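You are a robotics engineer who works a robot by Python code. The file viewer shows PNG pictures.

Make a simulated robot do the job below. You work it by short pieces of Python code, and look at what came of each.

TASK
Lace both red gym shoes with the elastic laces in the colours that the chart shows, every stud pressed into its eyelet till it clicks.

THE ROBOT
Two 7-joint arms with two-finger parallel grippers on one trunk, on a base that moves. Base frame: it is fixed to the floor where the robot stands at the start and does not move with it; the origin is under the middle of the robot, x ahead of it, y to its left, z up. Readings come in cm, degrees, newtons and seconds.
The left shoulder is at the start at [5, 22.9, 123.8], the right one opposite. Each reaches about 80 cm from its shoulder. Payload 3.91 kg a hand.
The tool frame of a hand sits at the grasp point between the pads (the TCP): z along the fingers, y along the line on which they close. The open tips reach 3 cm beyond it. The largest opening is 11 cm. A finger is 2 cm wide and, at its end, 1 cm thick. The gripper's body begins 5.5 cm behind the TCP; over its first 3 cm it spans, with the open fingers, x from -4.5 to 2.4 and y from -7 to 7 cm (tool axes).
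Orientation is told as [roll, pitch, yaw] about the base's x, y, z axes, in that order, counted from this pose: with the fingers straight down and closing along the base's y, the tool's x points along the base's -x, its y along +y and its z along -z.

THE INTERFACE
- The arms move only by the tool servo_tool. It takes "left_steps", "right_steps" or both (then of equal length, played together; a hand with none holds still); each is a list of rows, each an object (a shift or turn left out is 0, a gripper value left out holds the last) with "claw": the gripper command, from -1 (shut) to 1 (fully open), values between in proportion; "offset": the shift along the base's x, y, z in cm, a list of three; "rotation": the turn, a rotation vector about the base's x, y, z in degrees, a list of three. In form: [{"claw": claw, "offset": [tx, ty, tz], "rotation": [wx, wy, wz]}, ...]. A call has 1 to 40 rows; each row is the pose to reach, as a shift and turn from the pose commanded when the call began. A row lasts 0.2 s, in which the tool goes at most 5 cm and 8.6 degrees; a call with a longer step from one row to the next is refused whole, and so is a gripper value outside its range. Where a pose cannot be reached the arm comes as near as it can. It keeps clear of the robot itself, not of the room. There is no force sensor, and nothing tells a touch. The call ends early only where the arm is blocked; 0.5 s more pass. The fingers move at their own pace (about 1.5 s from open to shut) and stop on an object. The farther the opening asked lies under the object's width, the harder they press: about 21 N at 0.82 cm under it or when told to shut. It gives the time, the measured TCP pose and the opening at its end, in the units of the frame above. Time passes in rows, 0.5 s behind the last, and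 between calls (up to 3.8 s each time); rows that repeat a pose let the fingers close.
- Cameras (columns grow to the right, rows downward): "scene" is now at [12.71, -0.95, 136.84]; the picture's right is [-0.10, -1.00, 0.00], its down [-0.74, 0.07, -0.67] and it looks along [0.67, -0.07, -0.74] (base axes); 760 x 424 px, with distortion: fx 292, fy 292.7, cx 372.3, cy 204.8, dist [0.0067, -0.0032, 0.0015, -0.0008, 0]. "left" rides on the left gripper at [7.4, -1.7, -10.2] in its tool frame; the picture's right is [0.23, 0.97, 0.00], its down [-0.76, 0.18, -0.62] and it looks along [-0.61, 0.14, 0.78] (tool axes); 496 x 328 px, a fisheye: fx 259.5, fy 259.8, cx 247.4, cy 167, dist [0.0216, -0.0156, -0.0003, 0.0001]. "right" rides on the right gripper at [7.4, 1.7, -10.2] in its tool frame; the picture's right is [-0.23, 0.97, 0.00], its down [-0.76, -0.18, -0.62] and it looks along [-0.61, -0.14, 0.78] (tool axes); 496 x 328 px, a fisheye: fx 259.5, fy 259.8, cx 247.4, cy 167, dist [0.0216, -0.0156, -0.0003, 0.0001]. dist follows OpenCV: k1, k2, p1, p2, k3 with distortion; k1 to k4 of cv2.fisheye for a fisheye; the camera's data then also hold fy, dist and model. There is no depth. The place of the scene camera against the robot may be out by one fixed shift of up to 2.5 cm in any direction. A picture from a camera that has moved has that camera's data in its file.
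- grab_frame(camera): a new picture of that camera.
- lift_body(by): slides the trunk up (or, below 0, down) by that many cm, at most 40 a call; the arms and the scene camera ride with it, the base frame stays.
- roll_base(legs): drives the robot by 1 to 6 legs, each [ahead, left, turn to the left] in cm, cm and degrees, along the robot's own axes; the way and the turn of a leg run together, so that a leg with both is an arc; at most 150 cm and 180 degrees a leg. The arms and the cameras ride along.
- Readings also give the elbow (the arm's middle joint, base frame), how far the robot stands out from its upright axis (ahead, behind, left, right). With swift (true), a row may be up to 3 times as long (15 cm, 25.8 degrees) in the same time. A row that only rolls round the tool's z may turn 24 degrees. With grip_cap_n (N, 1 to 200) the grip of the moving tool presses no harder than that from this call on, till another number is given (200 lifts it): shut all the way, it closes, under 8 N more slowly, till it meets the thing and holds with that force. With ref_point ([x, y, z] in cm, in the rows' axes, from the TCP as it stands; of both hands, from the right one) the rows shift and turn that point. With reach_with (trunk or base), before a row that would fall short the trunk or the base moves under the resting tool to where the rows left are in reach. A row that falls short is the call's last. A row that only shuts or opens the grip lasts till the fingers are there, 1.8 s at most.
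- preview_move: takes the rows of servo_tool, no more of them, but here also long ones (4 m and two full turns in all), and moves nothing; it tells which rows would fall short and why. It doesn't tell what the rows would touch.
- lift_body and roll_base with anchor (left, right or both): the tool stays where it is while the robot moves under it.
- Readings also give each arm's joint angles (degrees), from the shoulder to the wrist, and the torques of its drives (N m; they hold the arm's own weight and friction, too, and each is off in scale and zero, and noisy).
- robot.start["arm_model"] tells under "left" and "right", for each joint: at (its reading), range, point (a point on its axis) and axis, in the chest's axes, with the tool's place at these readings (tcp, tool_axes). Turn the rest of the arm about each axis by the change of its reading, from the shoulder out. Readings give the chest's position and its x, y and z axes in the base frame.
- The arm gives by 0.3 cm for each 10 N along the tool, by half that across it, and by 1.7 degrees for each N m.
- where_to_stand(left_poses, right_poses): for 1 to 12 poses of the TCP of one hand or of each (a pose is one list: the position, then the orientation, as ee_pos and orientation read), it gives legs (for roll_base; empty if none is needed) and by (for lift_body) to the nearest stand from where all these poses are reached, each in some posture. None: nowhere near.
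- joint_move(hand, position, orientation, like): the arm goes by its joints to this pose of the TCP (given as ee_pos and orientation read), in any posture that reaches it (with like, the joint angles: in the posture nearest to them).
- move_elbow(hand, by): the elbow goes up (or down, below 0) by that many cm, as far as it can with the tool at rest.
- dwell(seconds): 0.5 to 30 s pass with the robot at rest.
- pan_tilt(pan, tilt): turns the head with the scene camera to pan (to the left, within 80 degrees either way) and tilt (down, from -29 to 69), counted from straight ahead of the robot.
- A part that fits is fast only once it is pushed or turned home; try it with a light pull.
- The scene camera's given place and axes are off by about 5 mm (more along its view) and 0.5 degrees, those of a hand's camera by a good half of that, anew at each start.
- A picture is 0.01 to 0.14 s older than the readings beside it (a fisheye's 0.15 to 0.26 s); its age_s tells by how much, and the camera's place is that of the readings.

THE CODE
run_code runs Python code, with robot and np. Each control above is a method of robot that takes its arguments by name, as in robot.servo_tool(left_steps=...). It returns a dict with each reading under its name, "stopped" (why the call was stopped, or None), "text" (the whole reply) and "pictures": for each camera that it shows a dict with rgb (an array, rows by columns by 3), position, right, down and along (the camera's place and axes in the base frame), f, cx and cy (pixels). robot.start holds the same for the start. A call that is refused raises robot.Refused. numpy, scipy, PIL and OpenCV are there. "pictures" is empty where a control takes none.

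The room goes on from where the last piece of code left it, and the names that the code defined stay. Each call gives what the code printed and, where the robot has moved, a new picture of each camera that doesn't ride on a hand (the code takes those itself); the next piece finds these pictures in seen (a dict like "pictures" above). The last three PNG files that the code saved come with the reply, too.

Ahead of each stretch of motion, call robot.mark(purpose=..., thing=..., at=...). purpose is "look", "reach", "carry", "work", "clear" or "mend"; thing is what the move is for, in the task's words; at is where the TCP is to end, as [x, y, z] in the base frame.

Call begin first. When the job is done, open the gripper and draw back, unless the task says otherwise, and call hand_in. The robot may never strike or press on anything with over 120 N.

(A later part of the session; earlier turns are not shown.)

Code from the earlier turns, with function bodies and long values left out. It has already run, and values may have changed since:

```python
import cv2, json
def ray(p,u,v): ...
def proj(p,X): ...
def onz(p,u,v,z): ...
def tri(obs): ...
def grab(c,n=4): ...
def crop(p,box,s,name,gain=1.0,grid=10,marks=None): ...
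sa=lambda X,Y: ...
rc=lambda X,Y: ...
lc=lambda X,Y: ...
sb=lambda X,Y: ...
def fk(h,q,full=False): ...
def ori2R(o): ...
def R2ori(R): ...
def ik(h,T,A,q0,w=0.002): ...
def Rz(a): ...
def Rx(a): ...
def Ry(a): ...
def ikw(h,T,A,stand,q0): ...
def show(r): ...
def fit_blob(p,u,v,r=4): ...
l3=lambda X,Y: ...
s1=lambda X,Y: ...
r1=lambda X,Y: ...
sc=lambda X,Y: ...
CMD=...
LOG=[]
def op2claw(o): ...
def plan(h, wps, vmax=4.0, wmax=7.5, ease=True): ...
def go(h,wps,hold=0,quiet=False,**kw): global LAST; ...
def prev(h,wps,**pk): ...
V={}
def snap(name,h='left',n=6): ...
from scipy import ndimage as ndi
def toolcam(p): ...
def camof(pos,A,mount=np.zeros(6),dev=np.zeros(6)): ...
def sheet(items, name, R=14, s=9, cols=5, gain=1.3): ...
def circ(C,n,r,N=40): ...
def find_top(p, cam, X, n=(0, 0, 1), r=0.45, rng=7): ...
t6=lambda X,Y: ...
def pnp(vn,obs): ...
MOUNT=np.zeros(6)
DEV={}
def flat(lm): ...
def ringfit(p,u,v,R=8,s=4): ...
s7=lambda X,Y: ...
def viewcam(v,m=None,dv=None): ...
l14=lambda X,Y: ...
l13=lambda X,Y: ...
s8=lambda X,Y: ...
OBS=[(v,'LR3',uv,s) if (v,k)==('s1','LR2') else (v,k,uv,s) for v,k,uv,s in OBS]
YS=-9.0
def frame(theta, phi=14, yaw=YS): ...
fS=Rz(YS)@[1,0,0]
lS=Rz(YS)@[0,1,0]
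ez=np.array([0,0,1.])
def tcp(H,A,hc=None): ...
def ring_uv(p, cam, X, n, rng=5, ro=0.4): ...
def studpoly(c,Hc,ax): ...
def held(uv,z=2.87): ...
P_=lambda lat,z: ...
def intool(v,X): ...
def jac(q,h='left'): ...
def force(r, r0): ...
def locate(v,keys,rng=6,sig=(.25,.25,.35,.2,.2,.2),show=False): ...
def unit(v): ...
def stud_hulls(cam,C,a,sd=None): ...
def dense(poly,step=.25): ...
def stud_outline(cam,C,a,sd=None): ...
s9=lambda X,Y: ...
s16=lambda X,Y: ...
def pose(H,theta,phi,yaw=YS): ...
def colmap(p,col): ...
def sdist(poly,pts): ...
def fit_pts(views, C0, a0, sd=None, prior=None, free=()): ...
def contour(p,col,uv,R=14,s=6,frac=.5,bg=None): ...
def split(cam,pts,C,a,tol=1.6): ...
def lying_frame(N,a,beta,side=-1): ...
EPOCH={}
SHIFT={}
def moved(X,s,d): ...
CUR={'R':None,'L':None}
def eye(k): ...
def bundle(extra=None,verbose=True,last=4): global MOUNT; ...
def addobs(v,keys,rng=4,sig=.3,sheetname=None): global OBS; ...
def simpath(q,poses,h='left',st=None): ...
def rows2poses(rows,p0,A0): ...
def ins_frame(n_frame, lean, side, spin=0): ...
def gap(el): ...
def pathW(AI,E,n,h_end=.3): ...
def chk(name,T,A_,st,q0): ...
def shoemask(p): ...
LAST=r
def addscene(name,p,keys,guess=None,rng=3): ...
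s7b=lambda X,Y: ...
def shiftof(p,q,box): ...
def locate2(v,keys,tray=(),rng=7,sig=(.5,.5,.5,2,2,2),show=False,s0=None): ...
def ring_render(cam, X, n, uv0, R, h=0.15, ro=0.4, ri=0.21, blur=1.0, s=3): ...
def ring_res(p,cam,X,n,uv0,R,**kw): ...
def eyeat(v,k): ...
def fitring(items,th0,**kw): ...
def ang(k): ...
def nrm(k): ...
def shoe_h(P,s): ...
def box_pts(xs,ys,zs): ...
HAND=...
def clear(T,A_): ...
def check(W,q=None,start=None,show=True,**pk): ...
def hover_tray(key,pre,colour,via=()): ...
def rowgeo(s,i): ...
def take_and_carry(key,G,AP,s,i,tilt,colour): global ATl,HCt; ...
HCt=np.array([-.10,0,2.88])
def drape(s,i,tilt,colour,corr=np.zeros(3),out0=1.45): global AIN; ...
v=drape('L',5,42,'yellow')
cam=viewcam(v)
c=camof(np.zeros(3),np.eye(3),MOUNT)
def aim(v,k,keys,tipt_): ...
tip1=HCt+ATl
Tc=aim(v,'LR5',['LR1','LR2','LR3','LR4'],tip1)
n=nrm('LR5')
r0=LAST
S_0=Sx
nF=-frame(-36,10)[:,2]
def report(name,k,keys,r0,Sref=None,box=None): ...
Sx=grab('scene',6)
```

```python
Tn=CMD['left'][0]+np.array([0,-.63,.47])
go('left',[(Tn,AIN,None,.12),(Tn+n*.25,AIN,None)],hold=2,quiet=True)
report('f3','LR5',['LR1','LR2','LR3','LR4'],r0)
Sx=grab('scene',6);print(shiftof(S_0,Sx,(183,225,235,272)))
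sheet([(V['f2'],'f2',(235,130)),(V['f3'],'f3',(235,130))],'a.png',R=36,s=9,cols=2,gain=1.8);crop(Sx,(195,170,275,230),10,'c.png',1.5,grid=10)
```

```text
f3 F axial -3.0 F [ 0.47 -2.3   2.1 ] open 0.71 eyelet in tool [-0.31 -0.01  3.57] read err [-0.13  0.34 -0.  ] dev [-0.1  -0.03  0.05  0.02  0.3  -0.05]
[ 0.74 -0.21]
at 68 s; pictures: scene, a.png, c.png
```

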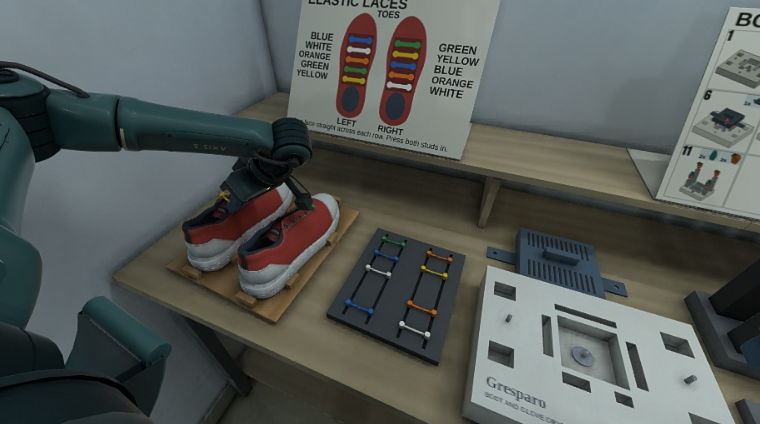

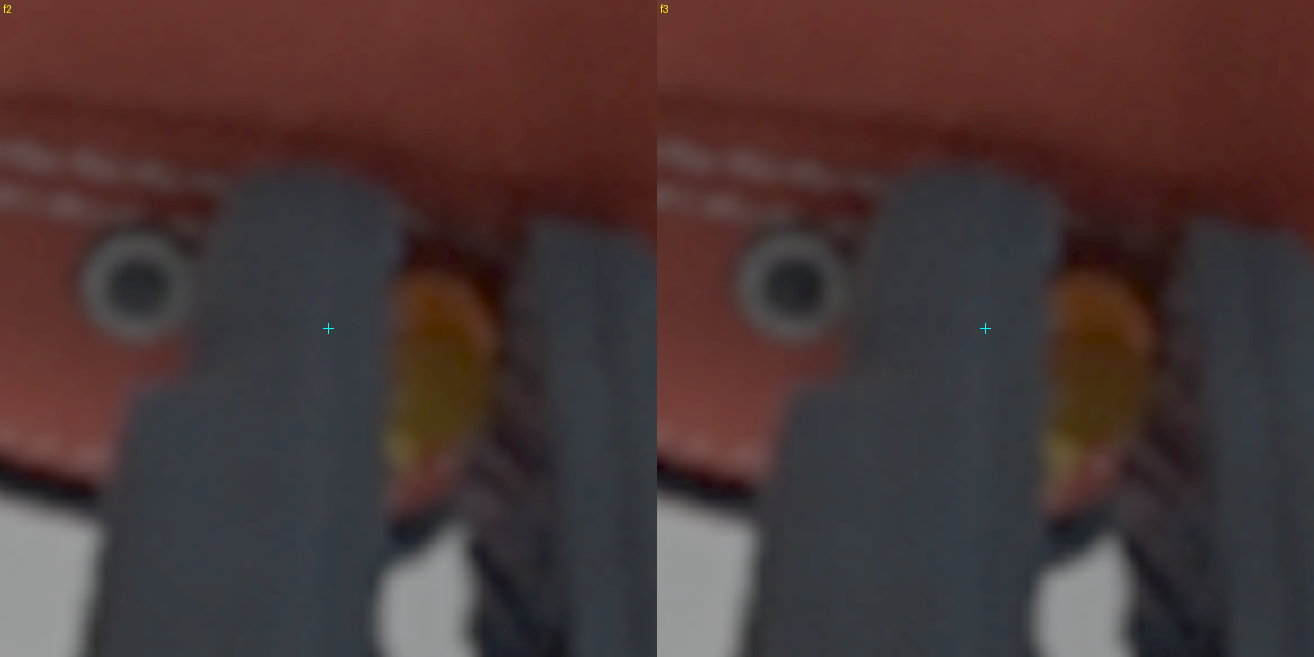

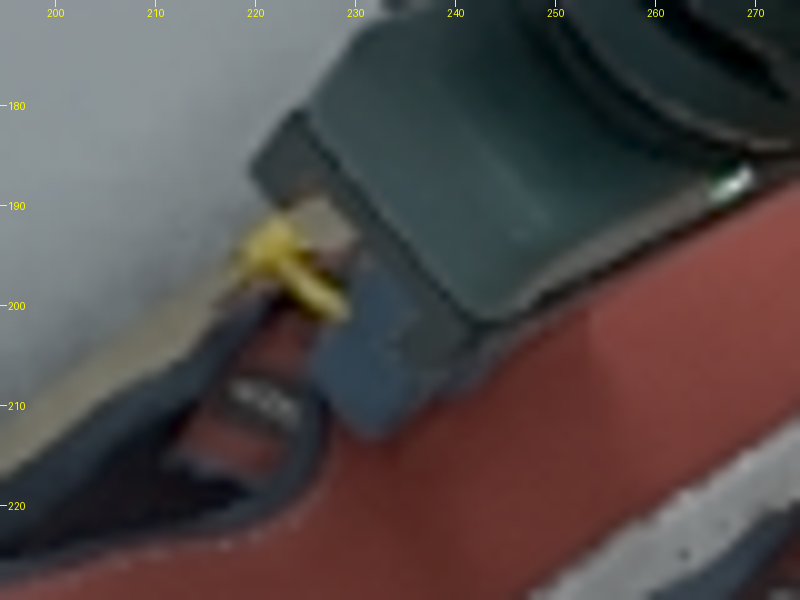

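```python
def release_and_look(s,i,Tn,n,A_,colour,open_to=1.4,shift=np.zeros(3),guess=None,yaw=40,th=0):
    med,out,sg,rid=rowgeo(s,i)
    robot.mark(purpose='clear',thing=colour+' lace',at=(Tn+n*1.6).tolist())
    go('left',[(Tn+shift,A_,None),(Tn+shift,A_,open_to)],quiet=True)
    g=rid+fS*.8+lS*sg*.8+ez*.3 if guess is None else guess
    A2=frame(th,10,YS+yaw);H=g-A2[:,0]*1.2+ez*3.0
    W=[(Tn+shift-A_[:,2]*1.6,A_,open_to,.4),(tcp(H,A2)-ez*.0,A2,3.0)]
    check(W);robot.mark(purpose='reach',thing=colour+' lace, loose stud',at=W[-1][0].tolist())
    r=go('left',W,hold=2);v='l'+s+str(i);snap(v)
    e=s+str(len(SHIFT)+1);SHIFT[e]=SHIFT[CUR[s]].copy() if CUR[s] else np.zeros(6);CUR[s]=e;EPOCH[v]=dict(CUR)
    cam=viewcam(v);u,w=proj(cam,rid)[0].astype(int)
    crop(V[v],(max(0,u-110),max(0,w-85),u+70,w+55),8,'a.png',1.5,grid=10,marks=proj(cam,[eye(s+c_+'%d'%j) for j in range(1,6) for c_ in'LR']))
    return v
v=release_and_look('L',5,Tn,n,AIN,'yellow');Sx=grab('scene',6);crop(Sx,(195,170,275,230),14,'c.png',1.5,grid=10)
```

```text
10 {'wall': 6.5, 'shoe': 5.8, 'shelf': 16.0, 'box': 9.0, 'elbow': 5.6, 'ikerr': 0.0} [ 106.   83. -105.   83.  -81.   98.  -47.]
t 70.7 rows 12 stop None pos [65.68, 14.16, 95.67] err [-0.03  0.04  0.1 ] [-0.17 -0.1   0.1 ] open 3.29 q [103.8, 83.2, -102.5, 83.4, -81.5, 98.5, -46.6] chest z 112.59
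at 71 s; pictures: scene, a.png, c.png
```

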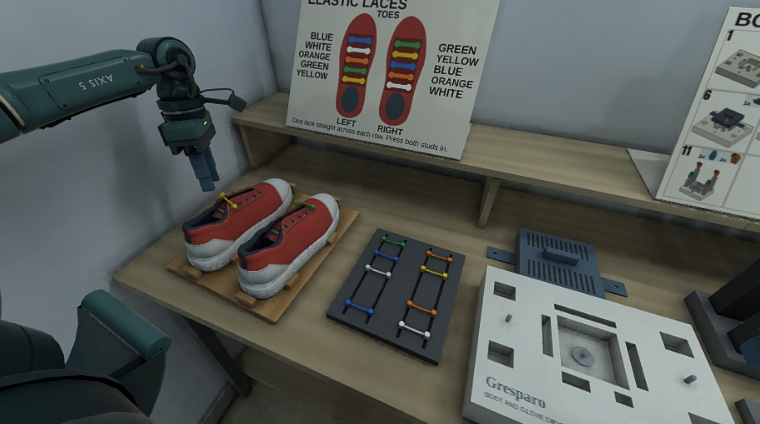

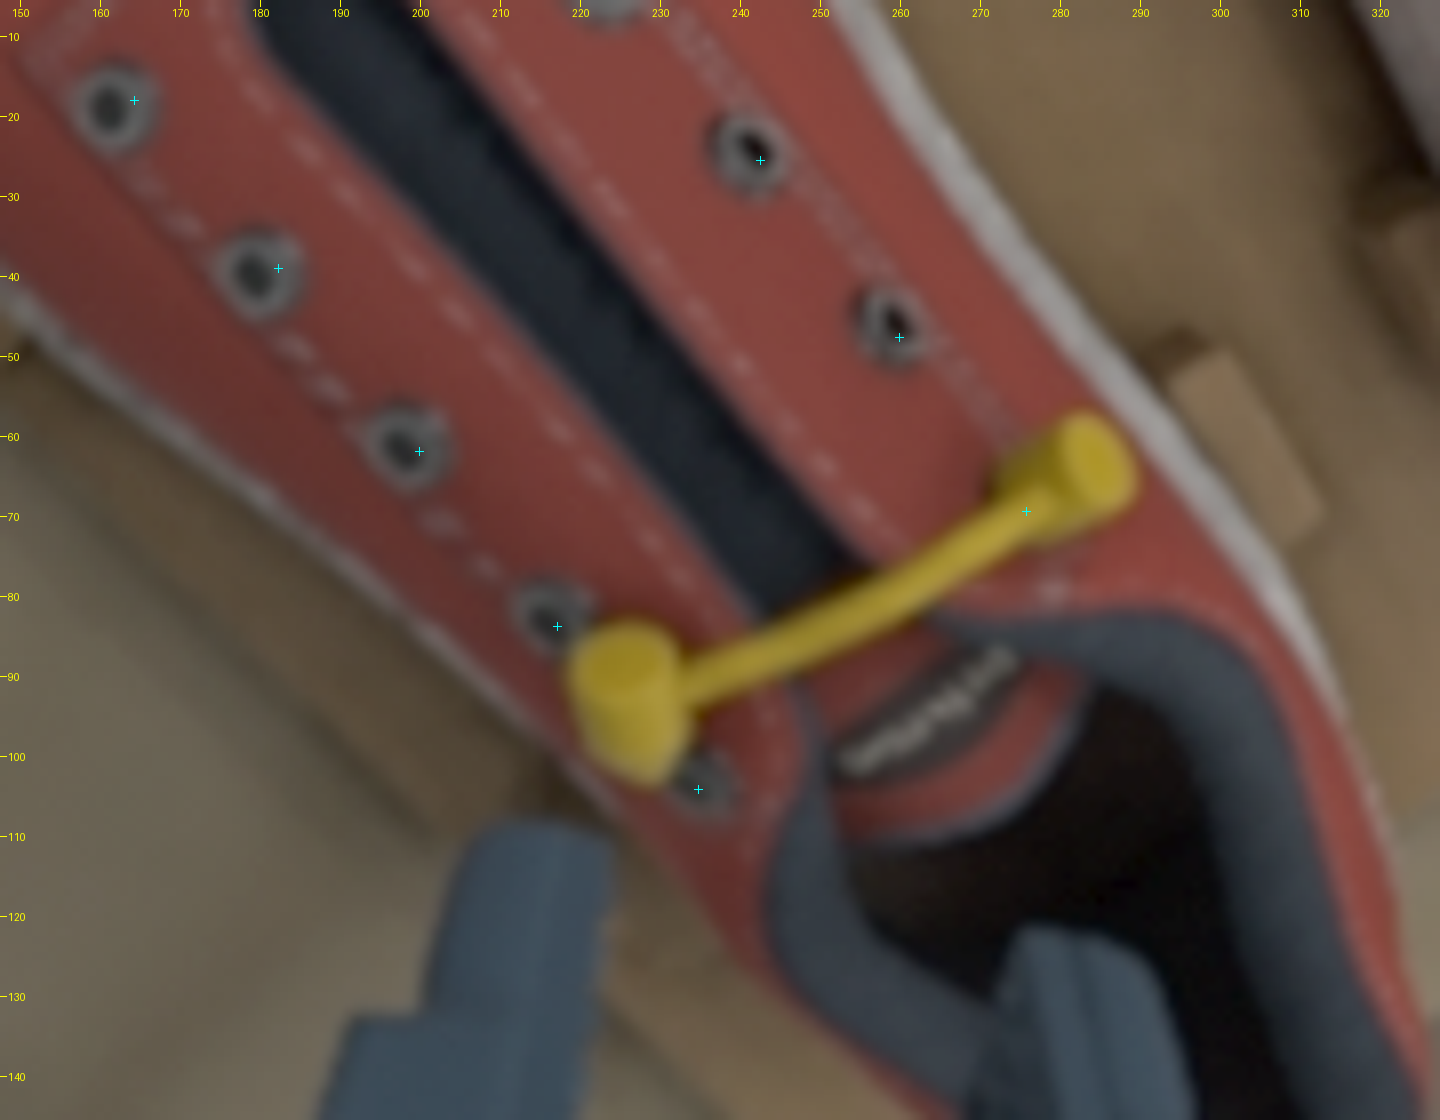

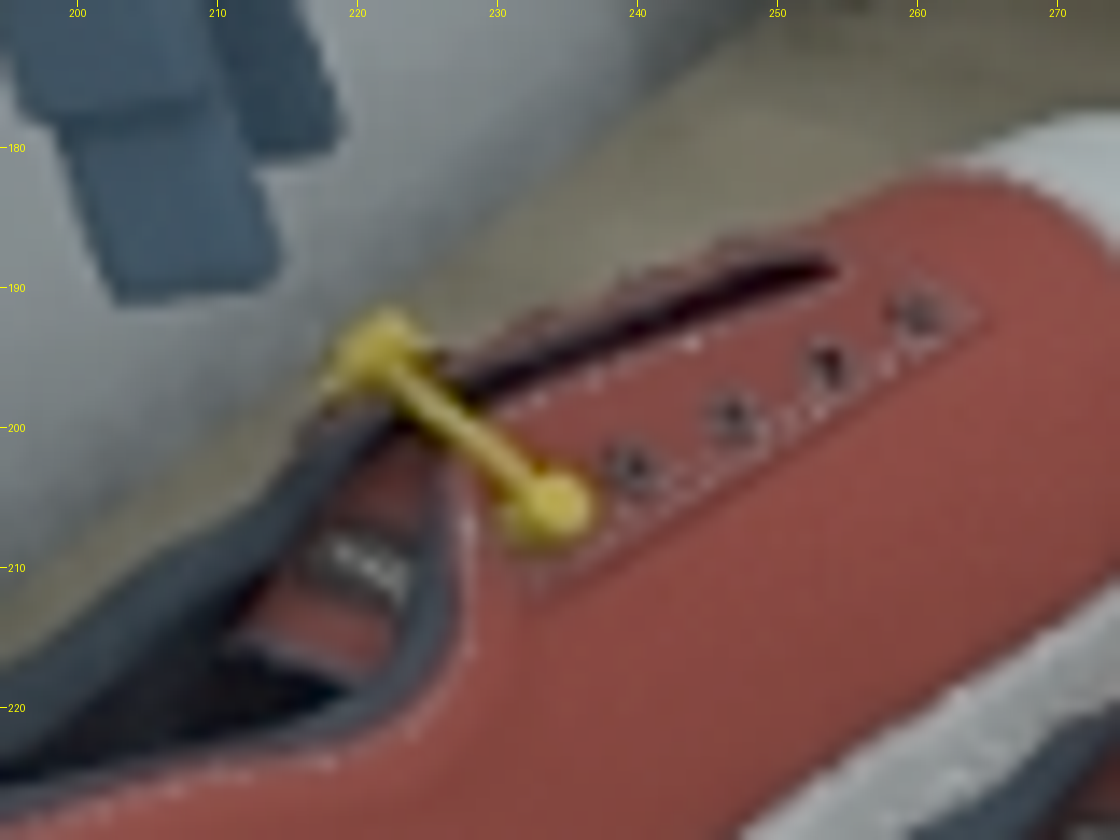

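```python
its=addobs(v,['LL1','LL2','LL3','LL4','LR3','LR4'],rng=4,sig=.3)
bundle(flat,last=1)
for j in range(1,6): print(eye('LL%d'%j),eye('LR%d'%j))
def scene_cam(Sx,keys):
    cam=dict(viewcam('S9'));d=np.array([ring_uv(Sx,cam,eye(k),nrm(k),rng=2.5)[0]-proj(cam,eye(k))[0] for k in keys]);m=np.median(d,0)
    cam['cx']+=m[0];cam['cy']+=m[1];print('scene shift',m,d.std(0));return cam
Sc=scene_cam(Sx,['LR1','LR2','LR3','LR4']);cam=viewcam(v)
print(proj(cam,rowgeo('L',5)[3]))
u0,w0=proj(cam,rowgeo('L',5)[3])[0].astype(int)
x0,y0=147,5
h8=lambda X,Y:(x0+X/8-.5,y0+Y/8-.5);s14=lambda X,Y:(195+X/14-.5,170+Y/14-.5)
C,e1=tri([(cam,*h8(631,700)),(Sc,*s14(380,350))]);tp,e2=tri([(cam,*h8(652,775)),(Sc,*s14(325,388))]);a=unit(tp-C);print(C,e1,tp,e2,a,np.linalg.norm(tp-C))
def fit_stud(vs,col,C,a,extra=(),prior=None,name='b.png'):
    cams=[viewcam(x) for x in vs]
    for it in range(2):
        vw=[(c_,*split(c_,contour(V[x],col,proj(c_,C)[0]),C,a,1.8 if it==0 else 1.2),.3) for x,c_ in zip(vs,cams)]
        C,a,_,e=fit_pts(vw,C,a,prior=prior)
    sheet([(V[x],x,proj(c_,C)[0],stud_outline(c_,C,a)) for x,c_ in zip(vs,cams)]+[(p_,'scene',proj(c_,C)[0],stud_outline(c_,C,a)) for p_,c_ in extra],name,R=15,s=15,cols=3,gain=1.4)
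    print('stud',C,a,'rms',round(e,2));return C,a
uvC=np.array(s14(380,350));uvT=np.array(s14(325,388))
C,a=fit_stud([v],'yellow',C,a,extra=[(Sx,Sc)],prior=lambda C,a:np.r_[(proj(Sc,C)[0]-uvC)/.15,(proj(Sc,C+a*.95)[0]-uvT)/.2])
```

```text
mount [ 0.12 -0.03 -0.09 -0.19  0.27 -0.58] rms 0.37 {'R1': array([ 0.1 , -0.15,  0.  ,  0.03,  0.  , -0.48]), 'R2': array([ 0.07, -0.04,  0.  , -0.  ,  0.01, -0.21]), 'R3': array([-0.04, -0.02, -0.01, -0.01, -0.  , -0.3 ]), 'L4': array([ 0.05,  0.03, -0.  ,  0.02, -0.01,  0.1 ])}
lL5 [-0.03 -0.01  0.01 -0.01  0.01 -0.07] maxres 0.3
[72.78 12.78 87.03] [72.23  9.15 86.76]
[70.92 13.06 87.57] [70.35  9.44 87.13]
[69.04 13.37 88.05] [68.49  9.73 87.49]
[67.25 13.68 88.55] [66.61 10.01 87.89]
[65.32 14.06 88.84] [64.74 10.34 88.25]
scene shift [0.4  0.65] [0.26 0.78]
[[256.71  91.28]]
[66.57 13.66 89.43] [0.06, 0.06] [65.85 14.14 89.15] [0.06, 0.06] [-0.79  0.53 -0.3 ] 0.9071193472486742
stud [66.58 13.5  89.48] [-0.73  0.49 -0.48] rms 1.81
at 71 s; pictures: b.png
```

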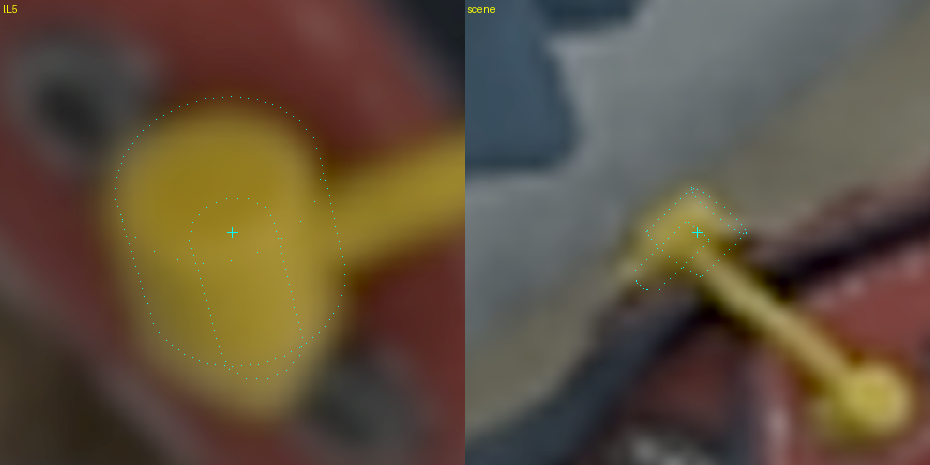

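```python
def chroma(p,col):
    l=(p['rgb'].astype(float)/255)**2.2;R,G,B=l[...,0],l[...,1],l[...,2]
    return {'green':G-R*.5-B*.3,'blue':B-R*.5-G*.3,'yellow':G-B,'orange':G-B+.1*(R-B),'white':B+G-.4*R}[col]
def outline_pts(cam,C,a):
    # points and outward normals on the outline of head and pin
    h,p_=[x.astype(float) for x in stud_hulls(cam,C,a)];P=[];N_=[]
    for poly,other in((h,p_),(p_,h)):
        e=np.roll(poly,-1,0)-poly;L=np.linalg.norm(e,axis=1);cs=np.r_[0,np.cumsum(L)];m=48 if poly is h else 30
        t=(np.arange(m)+.5)/m*cs[-1];j=np.searchsorted(cs,t)-1;pts=poly[j]+e[j]*((t-cs[j])/L[j])[:,None]
        n_=np.stack([e[j,1],-e[j,0]],1)/L[j][:,None]
        if np.sum(n_*(pts-poly.mean(0)))<0: n_=-n_
        ok=sdist(other,pts)>.2;P.append(pts[ok]);N_.append(n_[ok])
    return np.vstack(P),np.vstack(N_)
def edge_targets(p,cam,C,a,col,rng=2.0,occl=None):
    m=chroma(p,col);P,N_=outline_pts(cam,C,a);ts=np.arange(-rng-.8,rng+.81,.2)
    S_=P[:,None]+N_[:,None]*ts[None,:,None];val=ndi.map_coordinates(m,[S_[...,1],S_[...,0]],order=3,mode='nearest')
    g=(val[:,:-8]-val[:,8:]);j=g.argmax(1);gm=g.max(1);t=ts[4:-4][j]
    ok=(j>0)&(j<g.shape[1]-1)&(gm>.22*np.percentile(gm,75))
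    pts=P+N_*t[:,None]
    if occl is not None: ok&=~occl(pts)
    return pts[ok]
def finger_occl(v):
    c=camof(np.zeros(3),np.eye(3),MOUNT);o=V[v]['open']/2;hs=[]
    for sg in(-1,1):
        hs.append(cv2.convexHull(proj(c,box_pts([-1,1],[sg*o,sg*(o+1.05)],[3,-3])).astype(np.float32))[:,0].astype(float))
    return lambda pts:(sdist(hs[0],pts)<1.2)|(sdist(hs[1],pts)<1.2)
def fit_stud(vs,col,C,a,extra=(),prior=None,name='b.png',rngs=(2.2,1.5,1.1)):
    cams=[viewcam(x) for x in vs]
    for rg in rngs:
        vw=[];T_=[]
        for x,c_ in zip(vs,cams):
            pts=edge_targets(V[x],c_,C,a,col,rg,finger_occl(x));h,p_=[y.astype(float) for y in stud_hulls(c_,C,a)];dh=sdist(h,pts);dp=sdist(p_,pts)
            vw.append((c_,pts[dh<=dp],pts[dp<dh],.3));T_.append(pts)
        C,a,_,e=fit_pts(vw,C,a,prior=prior)
    sheet([(V[x],x,proj(c_,C)[0],stud_outline(c_,C,a)) for x,c_ in zip(vs,cams)]+[(p_,'scene',proj(c_,C)[0],stud_outline(c_,C,a)) for p_,c_ in extra]+[(V[vs[-1]],'edges',proj(cams[-1],C)[0],[T_[-1]])],name,R=15,s=15,cols=3,gain=1.3)
    print('stud',C,a,'rms',round(e,2));return C,a
C,a=fit_stud([v],'yellow',np.array([66.57,13.66,89.43]),unit([-.79,.53,-.3]),extra=[(Sx,Sc)],prior=lambda C,a:np.r_[(proj(Sc,C)[0]-uvC)/.15,(proj(Sc,C+a*.95)[0]-uvT)/.2])
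```

```text
stud [66.51 13.6  89.45] [-0.72  0.49 -0.49] rms 1.7
at 71 s; pictures: b.png
```

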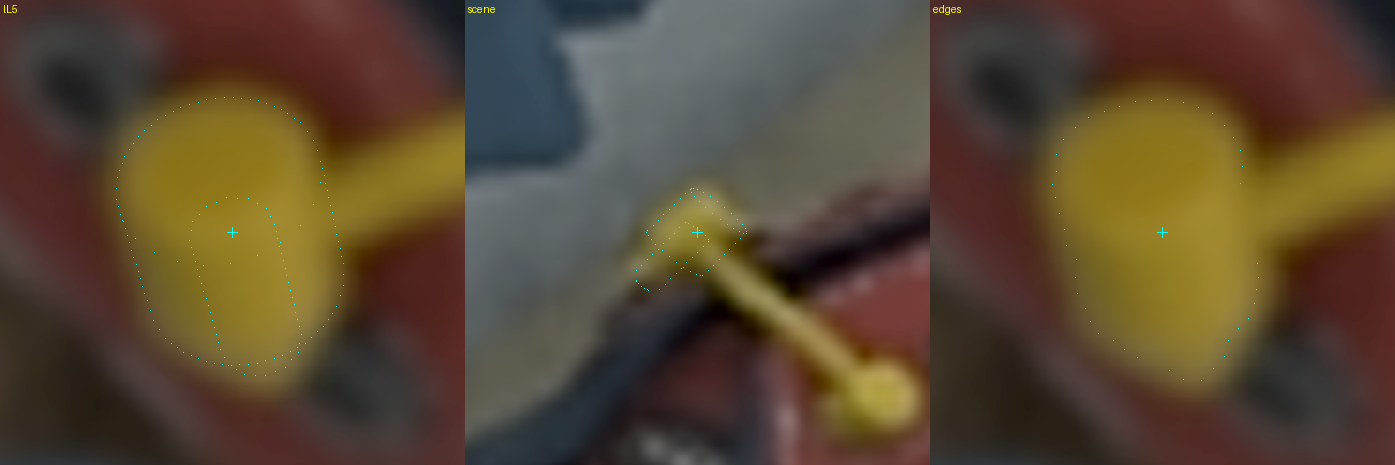

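```python
def plane(cam,a,b):
    o,d1=ray(cam,*a);_,d2=ray(cam,*b);n_=unit(np.cross(d1,d2));return n_,n_@o
d4=lambda X,Y:(60+X/4-.5,Y/4-.5);cd=viewcam('dL5');cl=viewcam('lL5')
def lineat(pl1,pl2,s,i):
    med,out,sg,rid=rowgeo(s,i);m=(eye(med)+eye(out))/2
    X=np.linalg.solve([pl1[0],pl2[0],fS],[pl1[1],pl2[1],fS@m]);return round((X-m)@lS,2),round(X[2]-m[2],2)
for nm,a_,b_ in[('outer edge',(h8(300,100),h8(740,590)),(d4(400,293),d4(640,270))),('inner edge',(h8(440,10),h8(840,535)),(d4(400,252),d4(640,227)))]:
    print(nm,[lineat(plane(cl,*a_),plane(cd,*b_),'L',i) for i in(2,3,4)])
for i in range(1,6):
    med,out,sg,rid=rowgeo('L',i);print(i,(eye(out)-eye(med))@lS,(eye(out)-eye(med))[2],(eye('RR%d'%i)-eye('RL%d'%i))@lS,(eye('RR%d'%i)-eye('RL%d'%i))[2])
print(LAST['stands out'],LAST['left_elbow'])
```

```text
outer edge [(np.float64(0.64), np.float64(0.3)), (np.float64(0.55), np.float64(0.5)), (np.float64(0.47), np.float64(0.65))]
inner edge [(np.float64(-0.65), np.float64(0.55)), (np.float64(-0.58), np.float64(0.61)), (np.float64(-0.52), np.float64(0.62))]
1 3.6774954227348196 0.27249444604804296 -3.7045603380274277 0.20985791111591823
2 3.6719592926366347 0.444330501318845 -3.736979792186928 0.3913219349551156
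3 3.6798886038339176 0.5605921155013647 -3.667343086660447 0.5056589503092539
4 3.725598150533434 0.6620124253209099 -3.744179572865696 0.6279588812173387
5 3.7665520458486546 0.5908232538710649 -3.759023644683817 0.5442538427698196
[48.4, 29.5, 59.9, 53.2] [38.66, 20.16, 113.53]
at 71 s; pictures: none, as the robot has not moved
```

```python
HR=[.5,.58,.68,.75,.78]
def surf(P,s):
    P=np.atleast_2d(P);Ls=np.array([eye(s+'L%d'%i) for i in range(1,6)]);Rs=np.array([eye(s+'R%d'%i) for i in range(1,6)]);Mx=(Ls+Rs)/2
    u=P@fS;um=(Mx@fS)[::-1]
    def it(vals,slope_toe=0): vals=np.array(vals)[::-1];return np.interp(u,um,vals)+np.maximum(u-um[-1],0)*slope_toe
    t=(P@lS-it(Mx@lS))/1.87
    return it(Mx[:,2],-.24)-.08+it((Ls-Rs)[:,2])/2*np.clip(t,-1.5,1.5)+it(HR,-.02)*(1-t**2*(.75+.25*t**2))
TIP=np.vstack([box_pts([-1,-.5,0,.5,1],[-1.6,-1.2,-.8,-.45,.45,.8,1.2,1.6],[3]),box_pts([-1,0,1],[-1.9,1.9],[2.75])])
def grasp_frame(a,w):
    y=unit(np.cross(a,w));w2=unit(w-y*(w@y));z=-w2;x=np.cross(y,z)
    if x@a>0: x,y=-x,-y
    return np.array([x,y,z]).T
def grasp_options(s,C,a,root,ths,phs):
    for th in ths:
        for ph in phs:
            A_=grasp_frame(a,-frame(th,ph)[:,2]);at_=A_.T@a;gam=np.degrees(np.arccos(at_[2]))
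            zc=2.55
            while zc<3.3:
                T=C-A_@[-1.13,0,zc];P=TIP@A_.T+T
                if (P[:,2]-surf(P,s)).min()>.05: break
                zc+=.05
            rt=A_.T@unit(root);cl=clear(T,A_)
            print('th',th,'ph',ph,'gamma %.0f zc %.2f root roll %.0f yaw %.0f wall %.1f shelf %.1f'%(gam,zc,np.degrees(np.arctan2(rt@np.cross(at_,[0,1,0]),abs(rt[1]))),R2ori(A_)[2]%360,cl['wall'],cl['shelf']))
print('centre above surface',C[2]-surf(C,'L'))
root=eye('LR5')+nrm('LR5')*.47+[0,0,.8]-C
grasp_options('L',C,a,root,[0,8,16],[0,8,16])
AG=grasp_frame(a,-frame(6,3)[:,2]);TG=C-AG@[-1.13,0,2.75]
W=[(TG-AG@[0,0,2.0],AG,2.6,.7)];check(W);robot.mark(purpose='reach',thing='yellow lace, loose stud',at=TG.tolist())
go('left',W,hold=2);v2='m'+v[1:];snap(v2);EPOCH[v2]=dict(CUR);cam=viewcam(v2)
crop(V[v2],(170,40,340,180),8,'a.png',1.5,marks=np.vstack([proj(cam,[eye('L'+c_+'%d'%j) for j in range(1,6) for c_ in'LR']),proj(cam,[C,C+a])]))
```

```text
centre above surface [0.71]
th 0 ph 0 gamma 61 zc 2.75 root roll -6 yaw 146 wall 7.8 shelf 14.5
th 0 ph 8 gamma 53 zc 2.70 root roll -10 yaw 143 wall 7.8 shelf 12.5
th 0 ph 16 gamma 46 zc 2.75 root roll -16 yaw 139 wall 7.9 shelf 10.7
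th 8 ph 0 gamma 64 zc 2.60 root roll -14 yaw 142 wall 6.5 shelf 14.6
th 8 ph 8 gamma 57 zc 2.55 root roll -19 yaw 139 wall 6.6 shelf 12.6
th 8 ph 16 gamma 51 zc 2.65 root roll -24 yaw 134 wall 6.8 shelf 10.9
th 16 ph 0 gamma 68 zc 2.55 root roll -22 yaw 140 wall 3.3 shelf 14.6
th 16 ph 8 gamma 62 zc 2.55 root roll -27 yaw 136 wall 3.4 shelf 12.7
th 16 ph 16 gamma 56 zc 2.55 root roll -32 yaw 132 wall 3.6 shelf 11.0
5 {'wall': 6.4, 'shoe': 10.0, 'shelf': 13.6, 'box': 9.0, 'elbow': 5.6, 'ikerr': 0.0} [ 102.   82. -104.   83.  -82.   91.  -26.]
t 72.2 rows 7 stop None pos [67.82, 13.32, 94.28] err [ 0.1  -0.03  0.1 ] [-0.16  0.13  0.37] open 2.59 q [101.2, 81.9, -102.1, 82.7, -81.9, 92.0, -25.4] chest z 112.59
at 72 s; pictures: scene, a.png
```

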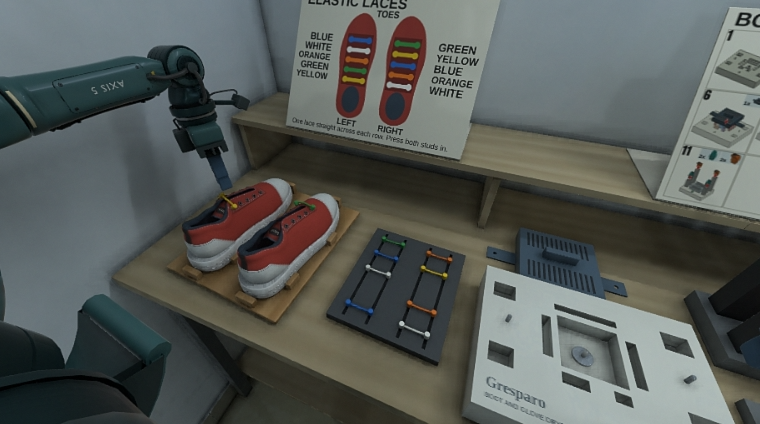

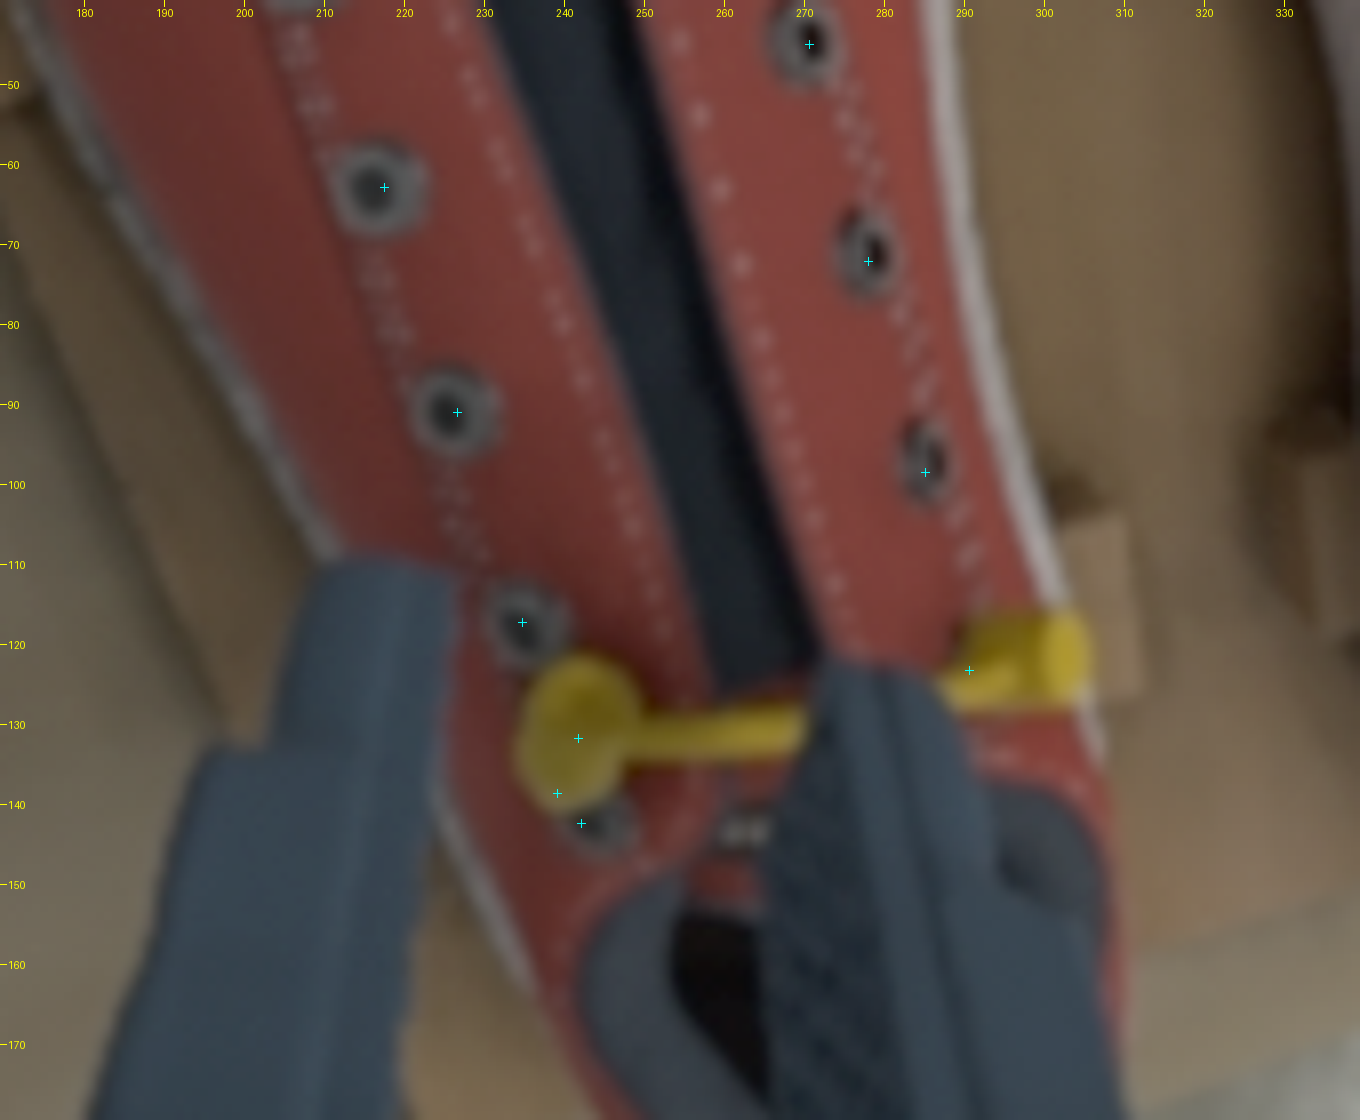

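```python
its=addobs(v2,['LL1','LL2','LL3','LL4','LR2','LR3','LR4'],rng=2,sig=.3)
OBS.append((v2,'LL5',np.array([170+594/8-.5,40+821/8-.5]),.4));OBS.append((v,'LL5',np.array(h8(700,785)),.5))
bundle(flat,last=2);print(eye('LL5'),eye('LL4'),eye('RR5')-eye('RR4'))
C,a=fit_stud([v,v2],'yellow',C,a,extra=[(Sx,Sc)],prior=lambda C,a:np.r_[(proj(Sc,C)[0]-uvC)/.3,(proj(Sc,C+a*.95)[0]-uvT)/.3])
print(intool(v2,C),AG.T@a,'above surface',C[2]-surf(C,'L'))
```

```text
mount [ 0.12 -0.04 -0.09 -0.2   0.28 -0.59] rms 0.37 {'R1': array([ 0.1 , -0.15,  0.  ,  0.03,  0.  , -0.48]), 'R2': array([ 0.07, -0.04,  0.  , -0.  ,  0.01, -0.21]), 'R3': array([-0.04, -0.02, -0.01, -0.01, -0.  , -0.3 ]), 'L4': array([ 0.05,  0.04, -0.01,  0.12,  0.  ,  0.77])}
lL5 [-0.04 -0.01 -0.01  0.01  0.    0.03] maxres 0.49
mL5 [ 0.02  0.01  0.06 -0.03 -0.   -0.06] maxres 0.31
[65.33 13.97 88.87] [67.26 13.66 88.58] [-1.89  0.31  0.28]
stud [66.45 13.64 89.29] [-0.72  0.49 -0.49] rms 1.26
[-1.22  0.    4.97] [-0.87 -0.    0.49] above surface [0.55]
at 72 s; pictures: b.png
```

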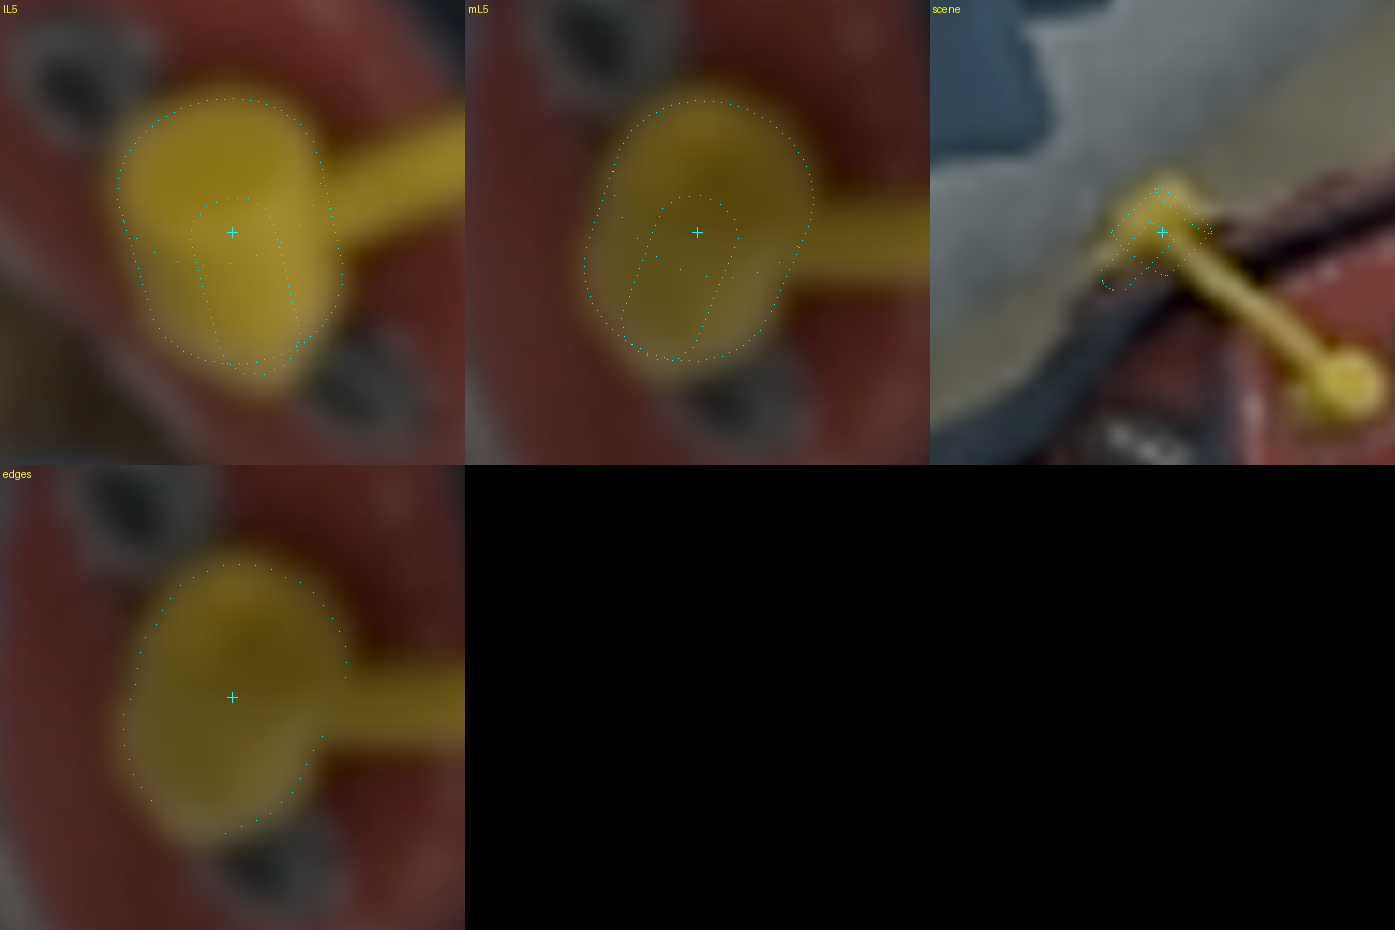

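```python
print('first head in tool',intool(v2,eye('LR5')+nrm('LR5')*.47))
T5=CMD['left'][0].copy();Ct=intool(v2,C);CT=np.array([-1.13,0,2.74])
TG=T5+AG@(Ct-CT)
go('left',[(TG+AG@[.45,0,-.8],AG,1.9),(TG+AG@[.4,0,-.08],AG,1.7,.18),(TG,AG,1.7)],hold=2)
p=snap('n5');EPOCH['n5']=dict(CUR);locate2('n5',['LL1','LL2','LL3','LR2','LR3'],rng=4,sig=(.15,.15,.15,.15,.15,.2),show=True)
at=AG.T@a;c=camof(np.zeros(3),np.eye(3),MOUNT);Cn=intool('n5',C);print(Cn)
sheet([(p,'open',(252,146),stud_outline(c,Cn,at)+[proj(c,[[-1,y,z] for y in(-.85,.85) for z in np.arange(1,3.01,.05)])])],'a.png',R=34,s=12,cols=1,gain=1.7)
```

```text
first head in tool [-0.26  3.88  6.26]
t 73.5 rows 6 stop None pos [67.55, 13.2, 92.32] err [0.05 0.01 0.36] [-0.62 -0.14  0.37] open 1.76 q [98.6, 82.3, -102.7, 83.4, -81.6, 88.2, -25.5] chest z 112.75
n5 [ 0.36 -0.09  0.35  0.01 -0.02  0.18] res 1.7
[-1.45  0.09  3.05]
at 74 s; pictures: scene, a.png
```

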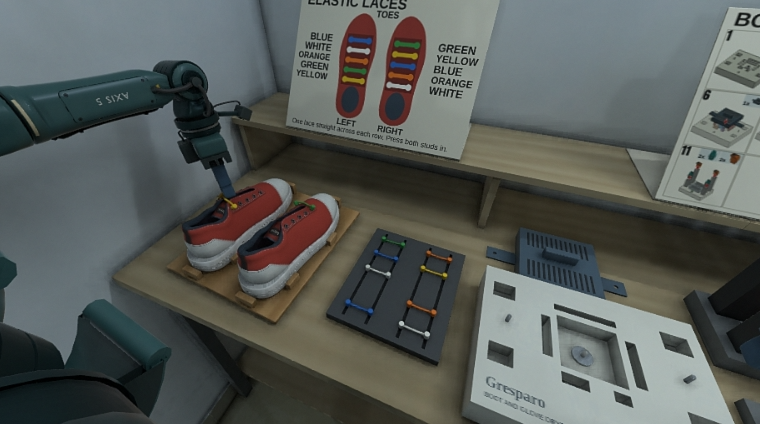

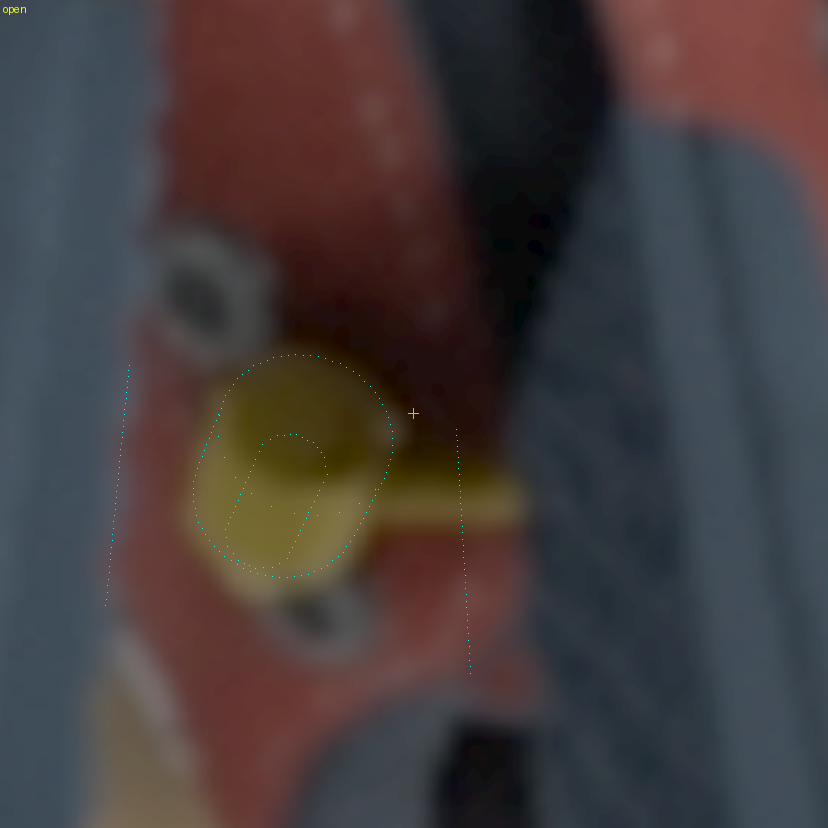

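```python
rprev=[l for l in LOG][-2]
r=robot.dwell(seconds=.5);LAST=r
print(np.array(r['left_ee_pos'])-CMD['left'][0],r['left_opening'],AG@force(r,{'left_joint torques':rprev[5]}))
p=snap('n5');locate2('n5',['LL1','LL2','LL3','LR2','LR3'],rng=6,sig=(.3,.3,.3,.3,.3,.3),show=True)
Cn=intool('n5',C);print(Cn)
sheet([(p,'open',(252,146),stud_outline(c,Cn,at)+[proj(c,[[-1,y,z] for y in(-.88,.88) for z in np.arange(1,3.01,.05)])])],'a.png',R=34,s=12,cols=1,gain=1.7)
```

```text
[0.05 0.02 0.35] 1.76 [-1.73  1.27 -6.56]
n5 [ 0.2  -0.1   0.39  0.03 -0.01  0.22] res 2.5
[-1.33 -0.02  3.08]
at 74 s; pictures: scene, a.png
```

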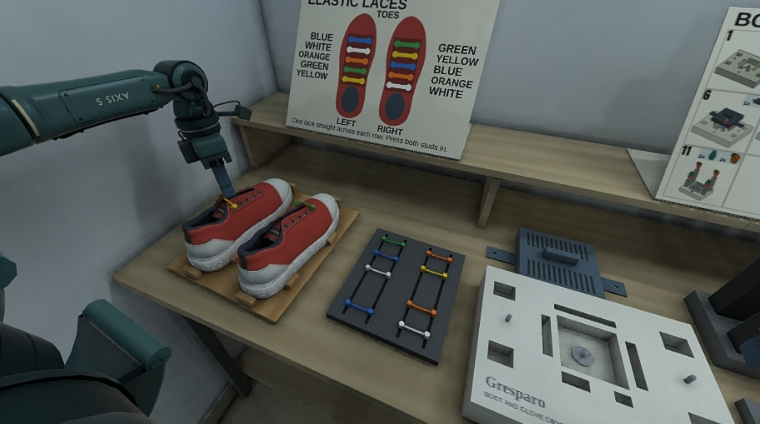

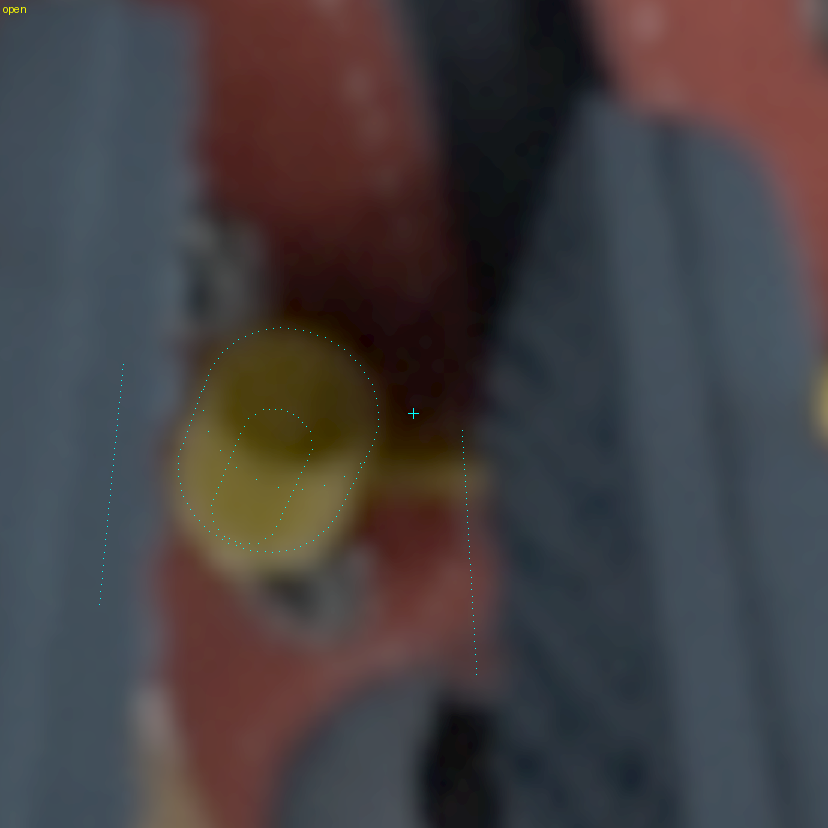

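```python
d=DEV['n5'];Cw=CMD['left'][0]+d[:3]+AG@[-1.32,-.02,2.98];print(Cw,C)
AG=grasp_frame(a,-frame(15,3)[:,2]);CT=np.array([-1.11,0,2.78]);TG=Cw-AG@CT-[.04,0,.06]
W=[(TG,AG,None,.5)];check(W);robot.mark(purpose='mend',thing='yellow lace, loose stud',at=TG.tolist())
r=go('left',W,hold=3);print(AG@force(r,{'left_joint torques':rprev[5]}),r['stands out'])
p=snap('n5b');EPOCH['n5b']=dict(CUR);locate2('n5b',['LL1','LL2','LL3','LR2','LR3'],rng=5,sig=(.2,.2,.2,.2,.2,.2),show=True)
at=AG.T@a;Cn=intool('n5b',Cw);print(Cn,at)
sheet([(p,'open',(252,146),stud_outline(c,Cn,at)+[proj(c,[[-1,y,z] for y in(.88,) for z in np.arange(1,3.01,.05)])])],'a.png',R=34,s=12,cols=1,gain=1.7)
```

```text
[66.47 13.64 89.39] [66.45 13.64 89.29]
3 {'wall': 3.7, 'shoe': 7.9, 'shelf': 13.9, 'box': 9.0, 'elbow': 5.7, 'ikerr': 0.0} [  97.   82. -103.   77.  -73.   88.  -36.]
t 75.3 rows 6 stop None pos [67.53, 13.72, 92.18] err [0.01 0.12 0.06] [-0.43 -0.26  0.33] open 1.76 q [96.7, 82.3, -102.0, 77.2, -72.8, 88.5, -36.0] chest z 112.74
[-0.12  0.06  0.23] [50.2, 29.5, 62.6, 53.2]
n5b [ 0.12  0.    0.22 -0.01 -0.04  0.14] res 2.8
[-1.18  0.01  2.94] [-0.91 -0.    0.42]
at 75 s; pictures: scene, a.png
```

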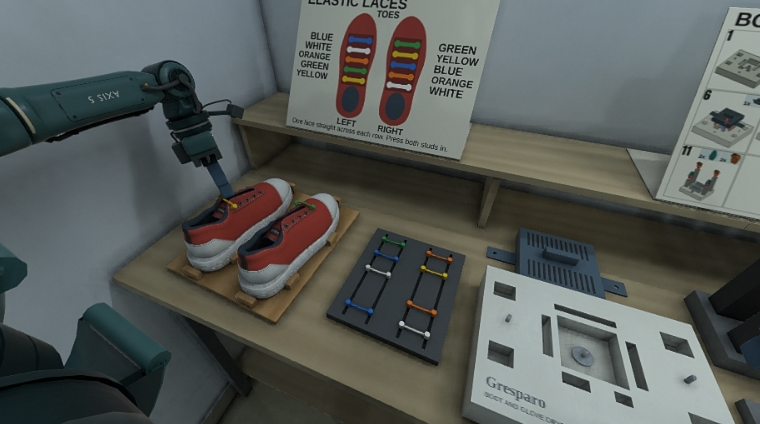

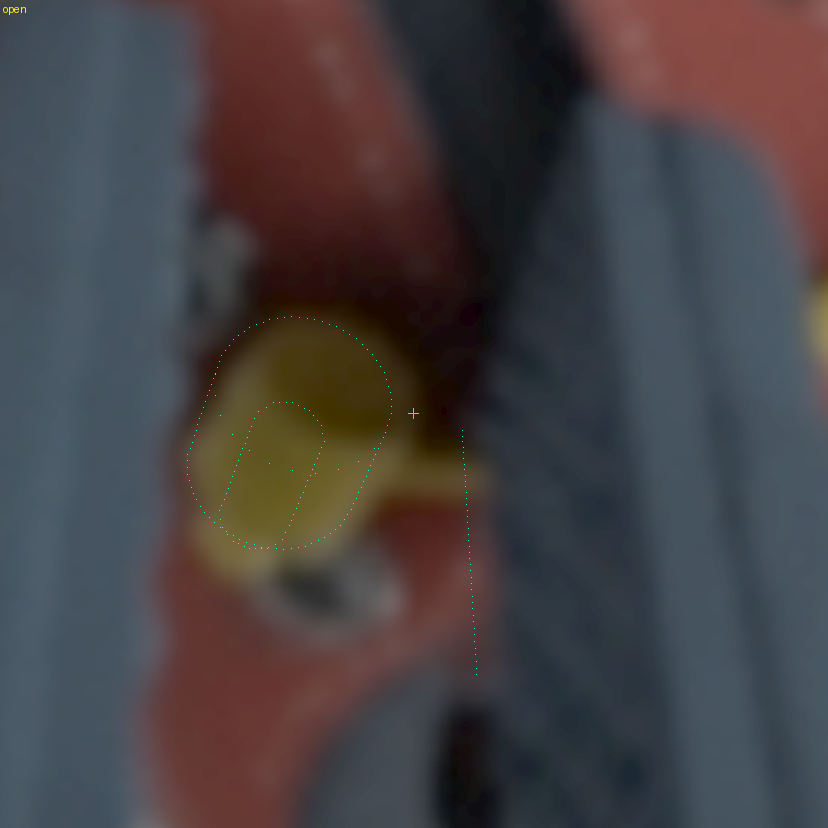

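```python
def fit_in_tool(v,col,C0,a0,zsig=.08,name='b.png',occl=True):
    c=camof(np.zeros(3),np.eye(3),MOUNT);C,a=np.array(C0,float),unit(a0);z0=C0[2]
    for rg in (2.5,1.8,1.2):
        pts=edge_targets(V[v],c,C,a,col,rg,finger_occl(v) if occl else None);h,p_=[y.astype(float) for y in stud_hulls(c,C,a)];dh=sdist(h,pts);dp=sdist(p_,pts)
        C,a,_,e=fit_pts([(c,pts[dh<=dp],pts[dp<dh],.3)],C,a,prior=lambda C,a:np.array([(C[2]-z0)/zsig*3]))
    sheet([(V[v],v,proj(c,C)[0],stud_outline(c,C,a)),(V[v],'edges',proj(c,C)[0],[pts])],name,R=15,s=15,cols=3,gain=1.6)
    print('in tool',C,a,'gamma %.0f skew %.0f'%(np.degrees(np.arccos(a[2])),np.degrees(np.arcsin(a[1]))),'rms',round(e,2));return C,a
Cn,an=fit_in_tool('n5b','yellow',[-1.2,.05,2.88],[-.93,-.2,.3])
wr=np.array(r['left_ee_pos'])-19*AG[:,2];B=Rz(-11.7);print(wr,(B.T@(wr-[17.97,-30.4,0]))[1],(B.T@(np.array(r['left_elbow'])-[17.97,-30.4,0]))[1],((HAND@AG.T+r['left_ee_pos']-[17.97,-30.4,0])@B)[:,1].max())
```

```text
in tool [-1.13  0.1   2.88] [-0.96 -0.21  0.2 ] gamma 79 skew -12 rms 0.67
[ 69.25  18.43 110.51] 58.21079727489125 53.48609176539649 64.94015751958536
at 75 s; pictures: b.png
```

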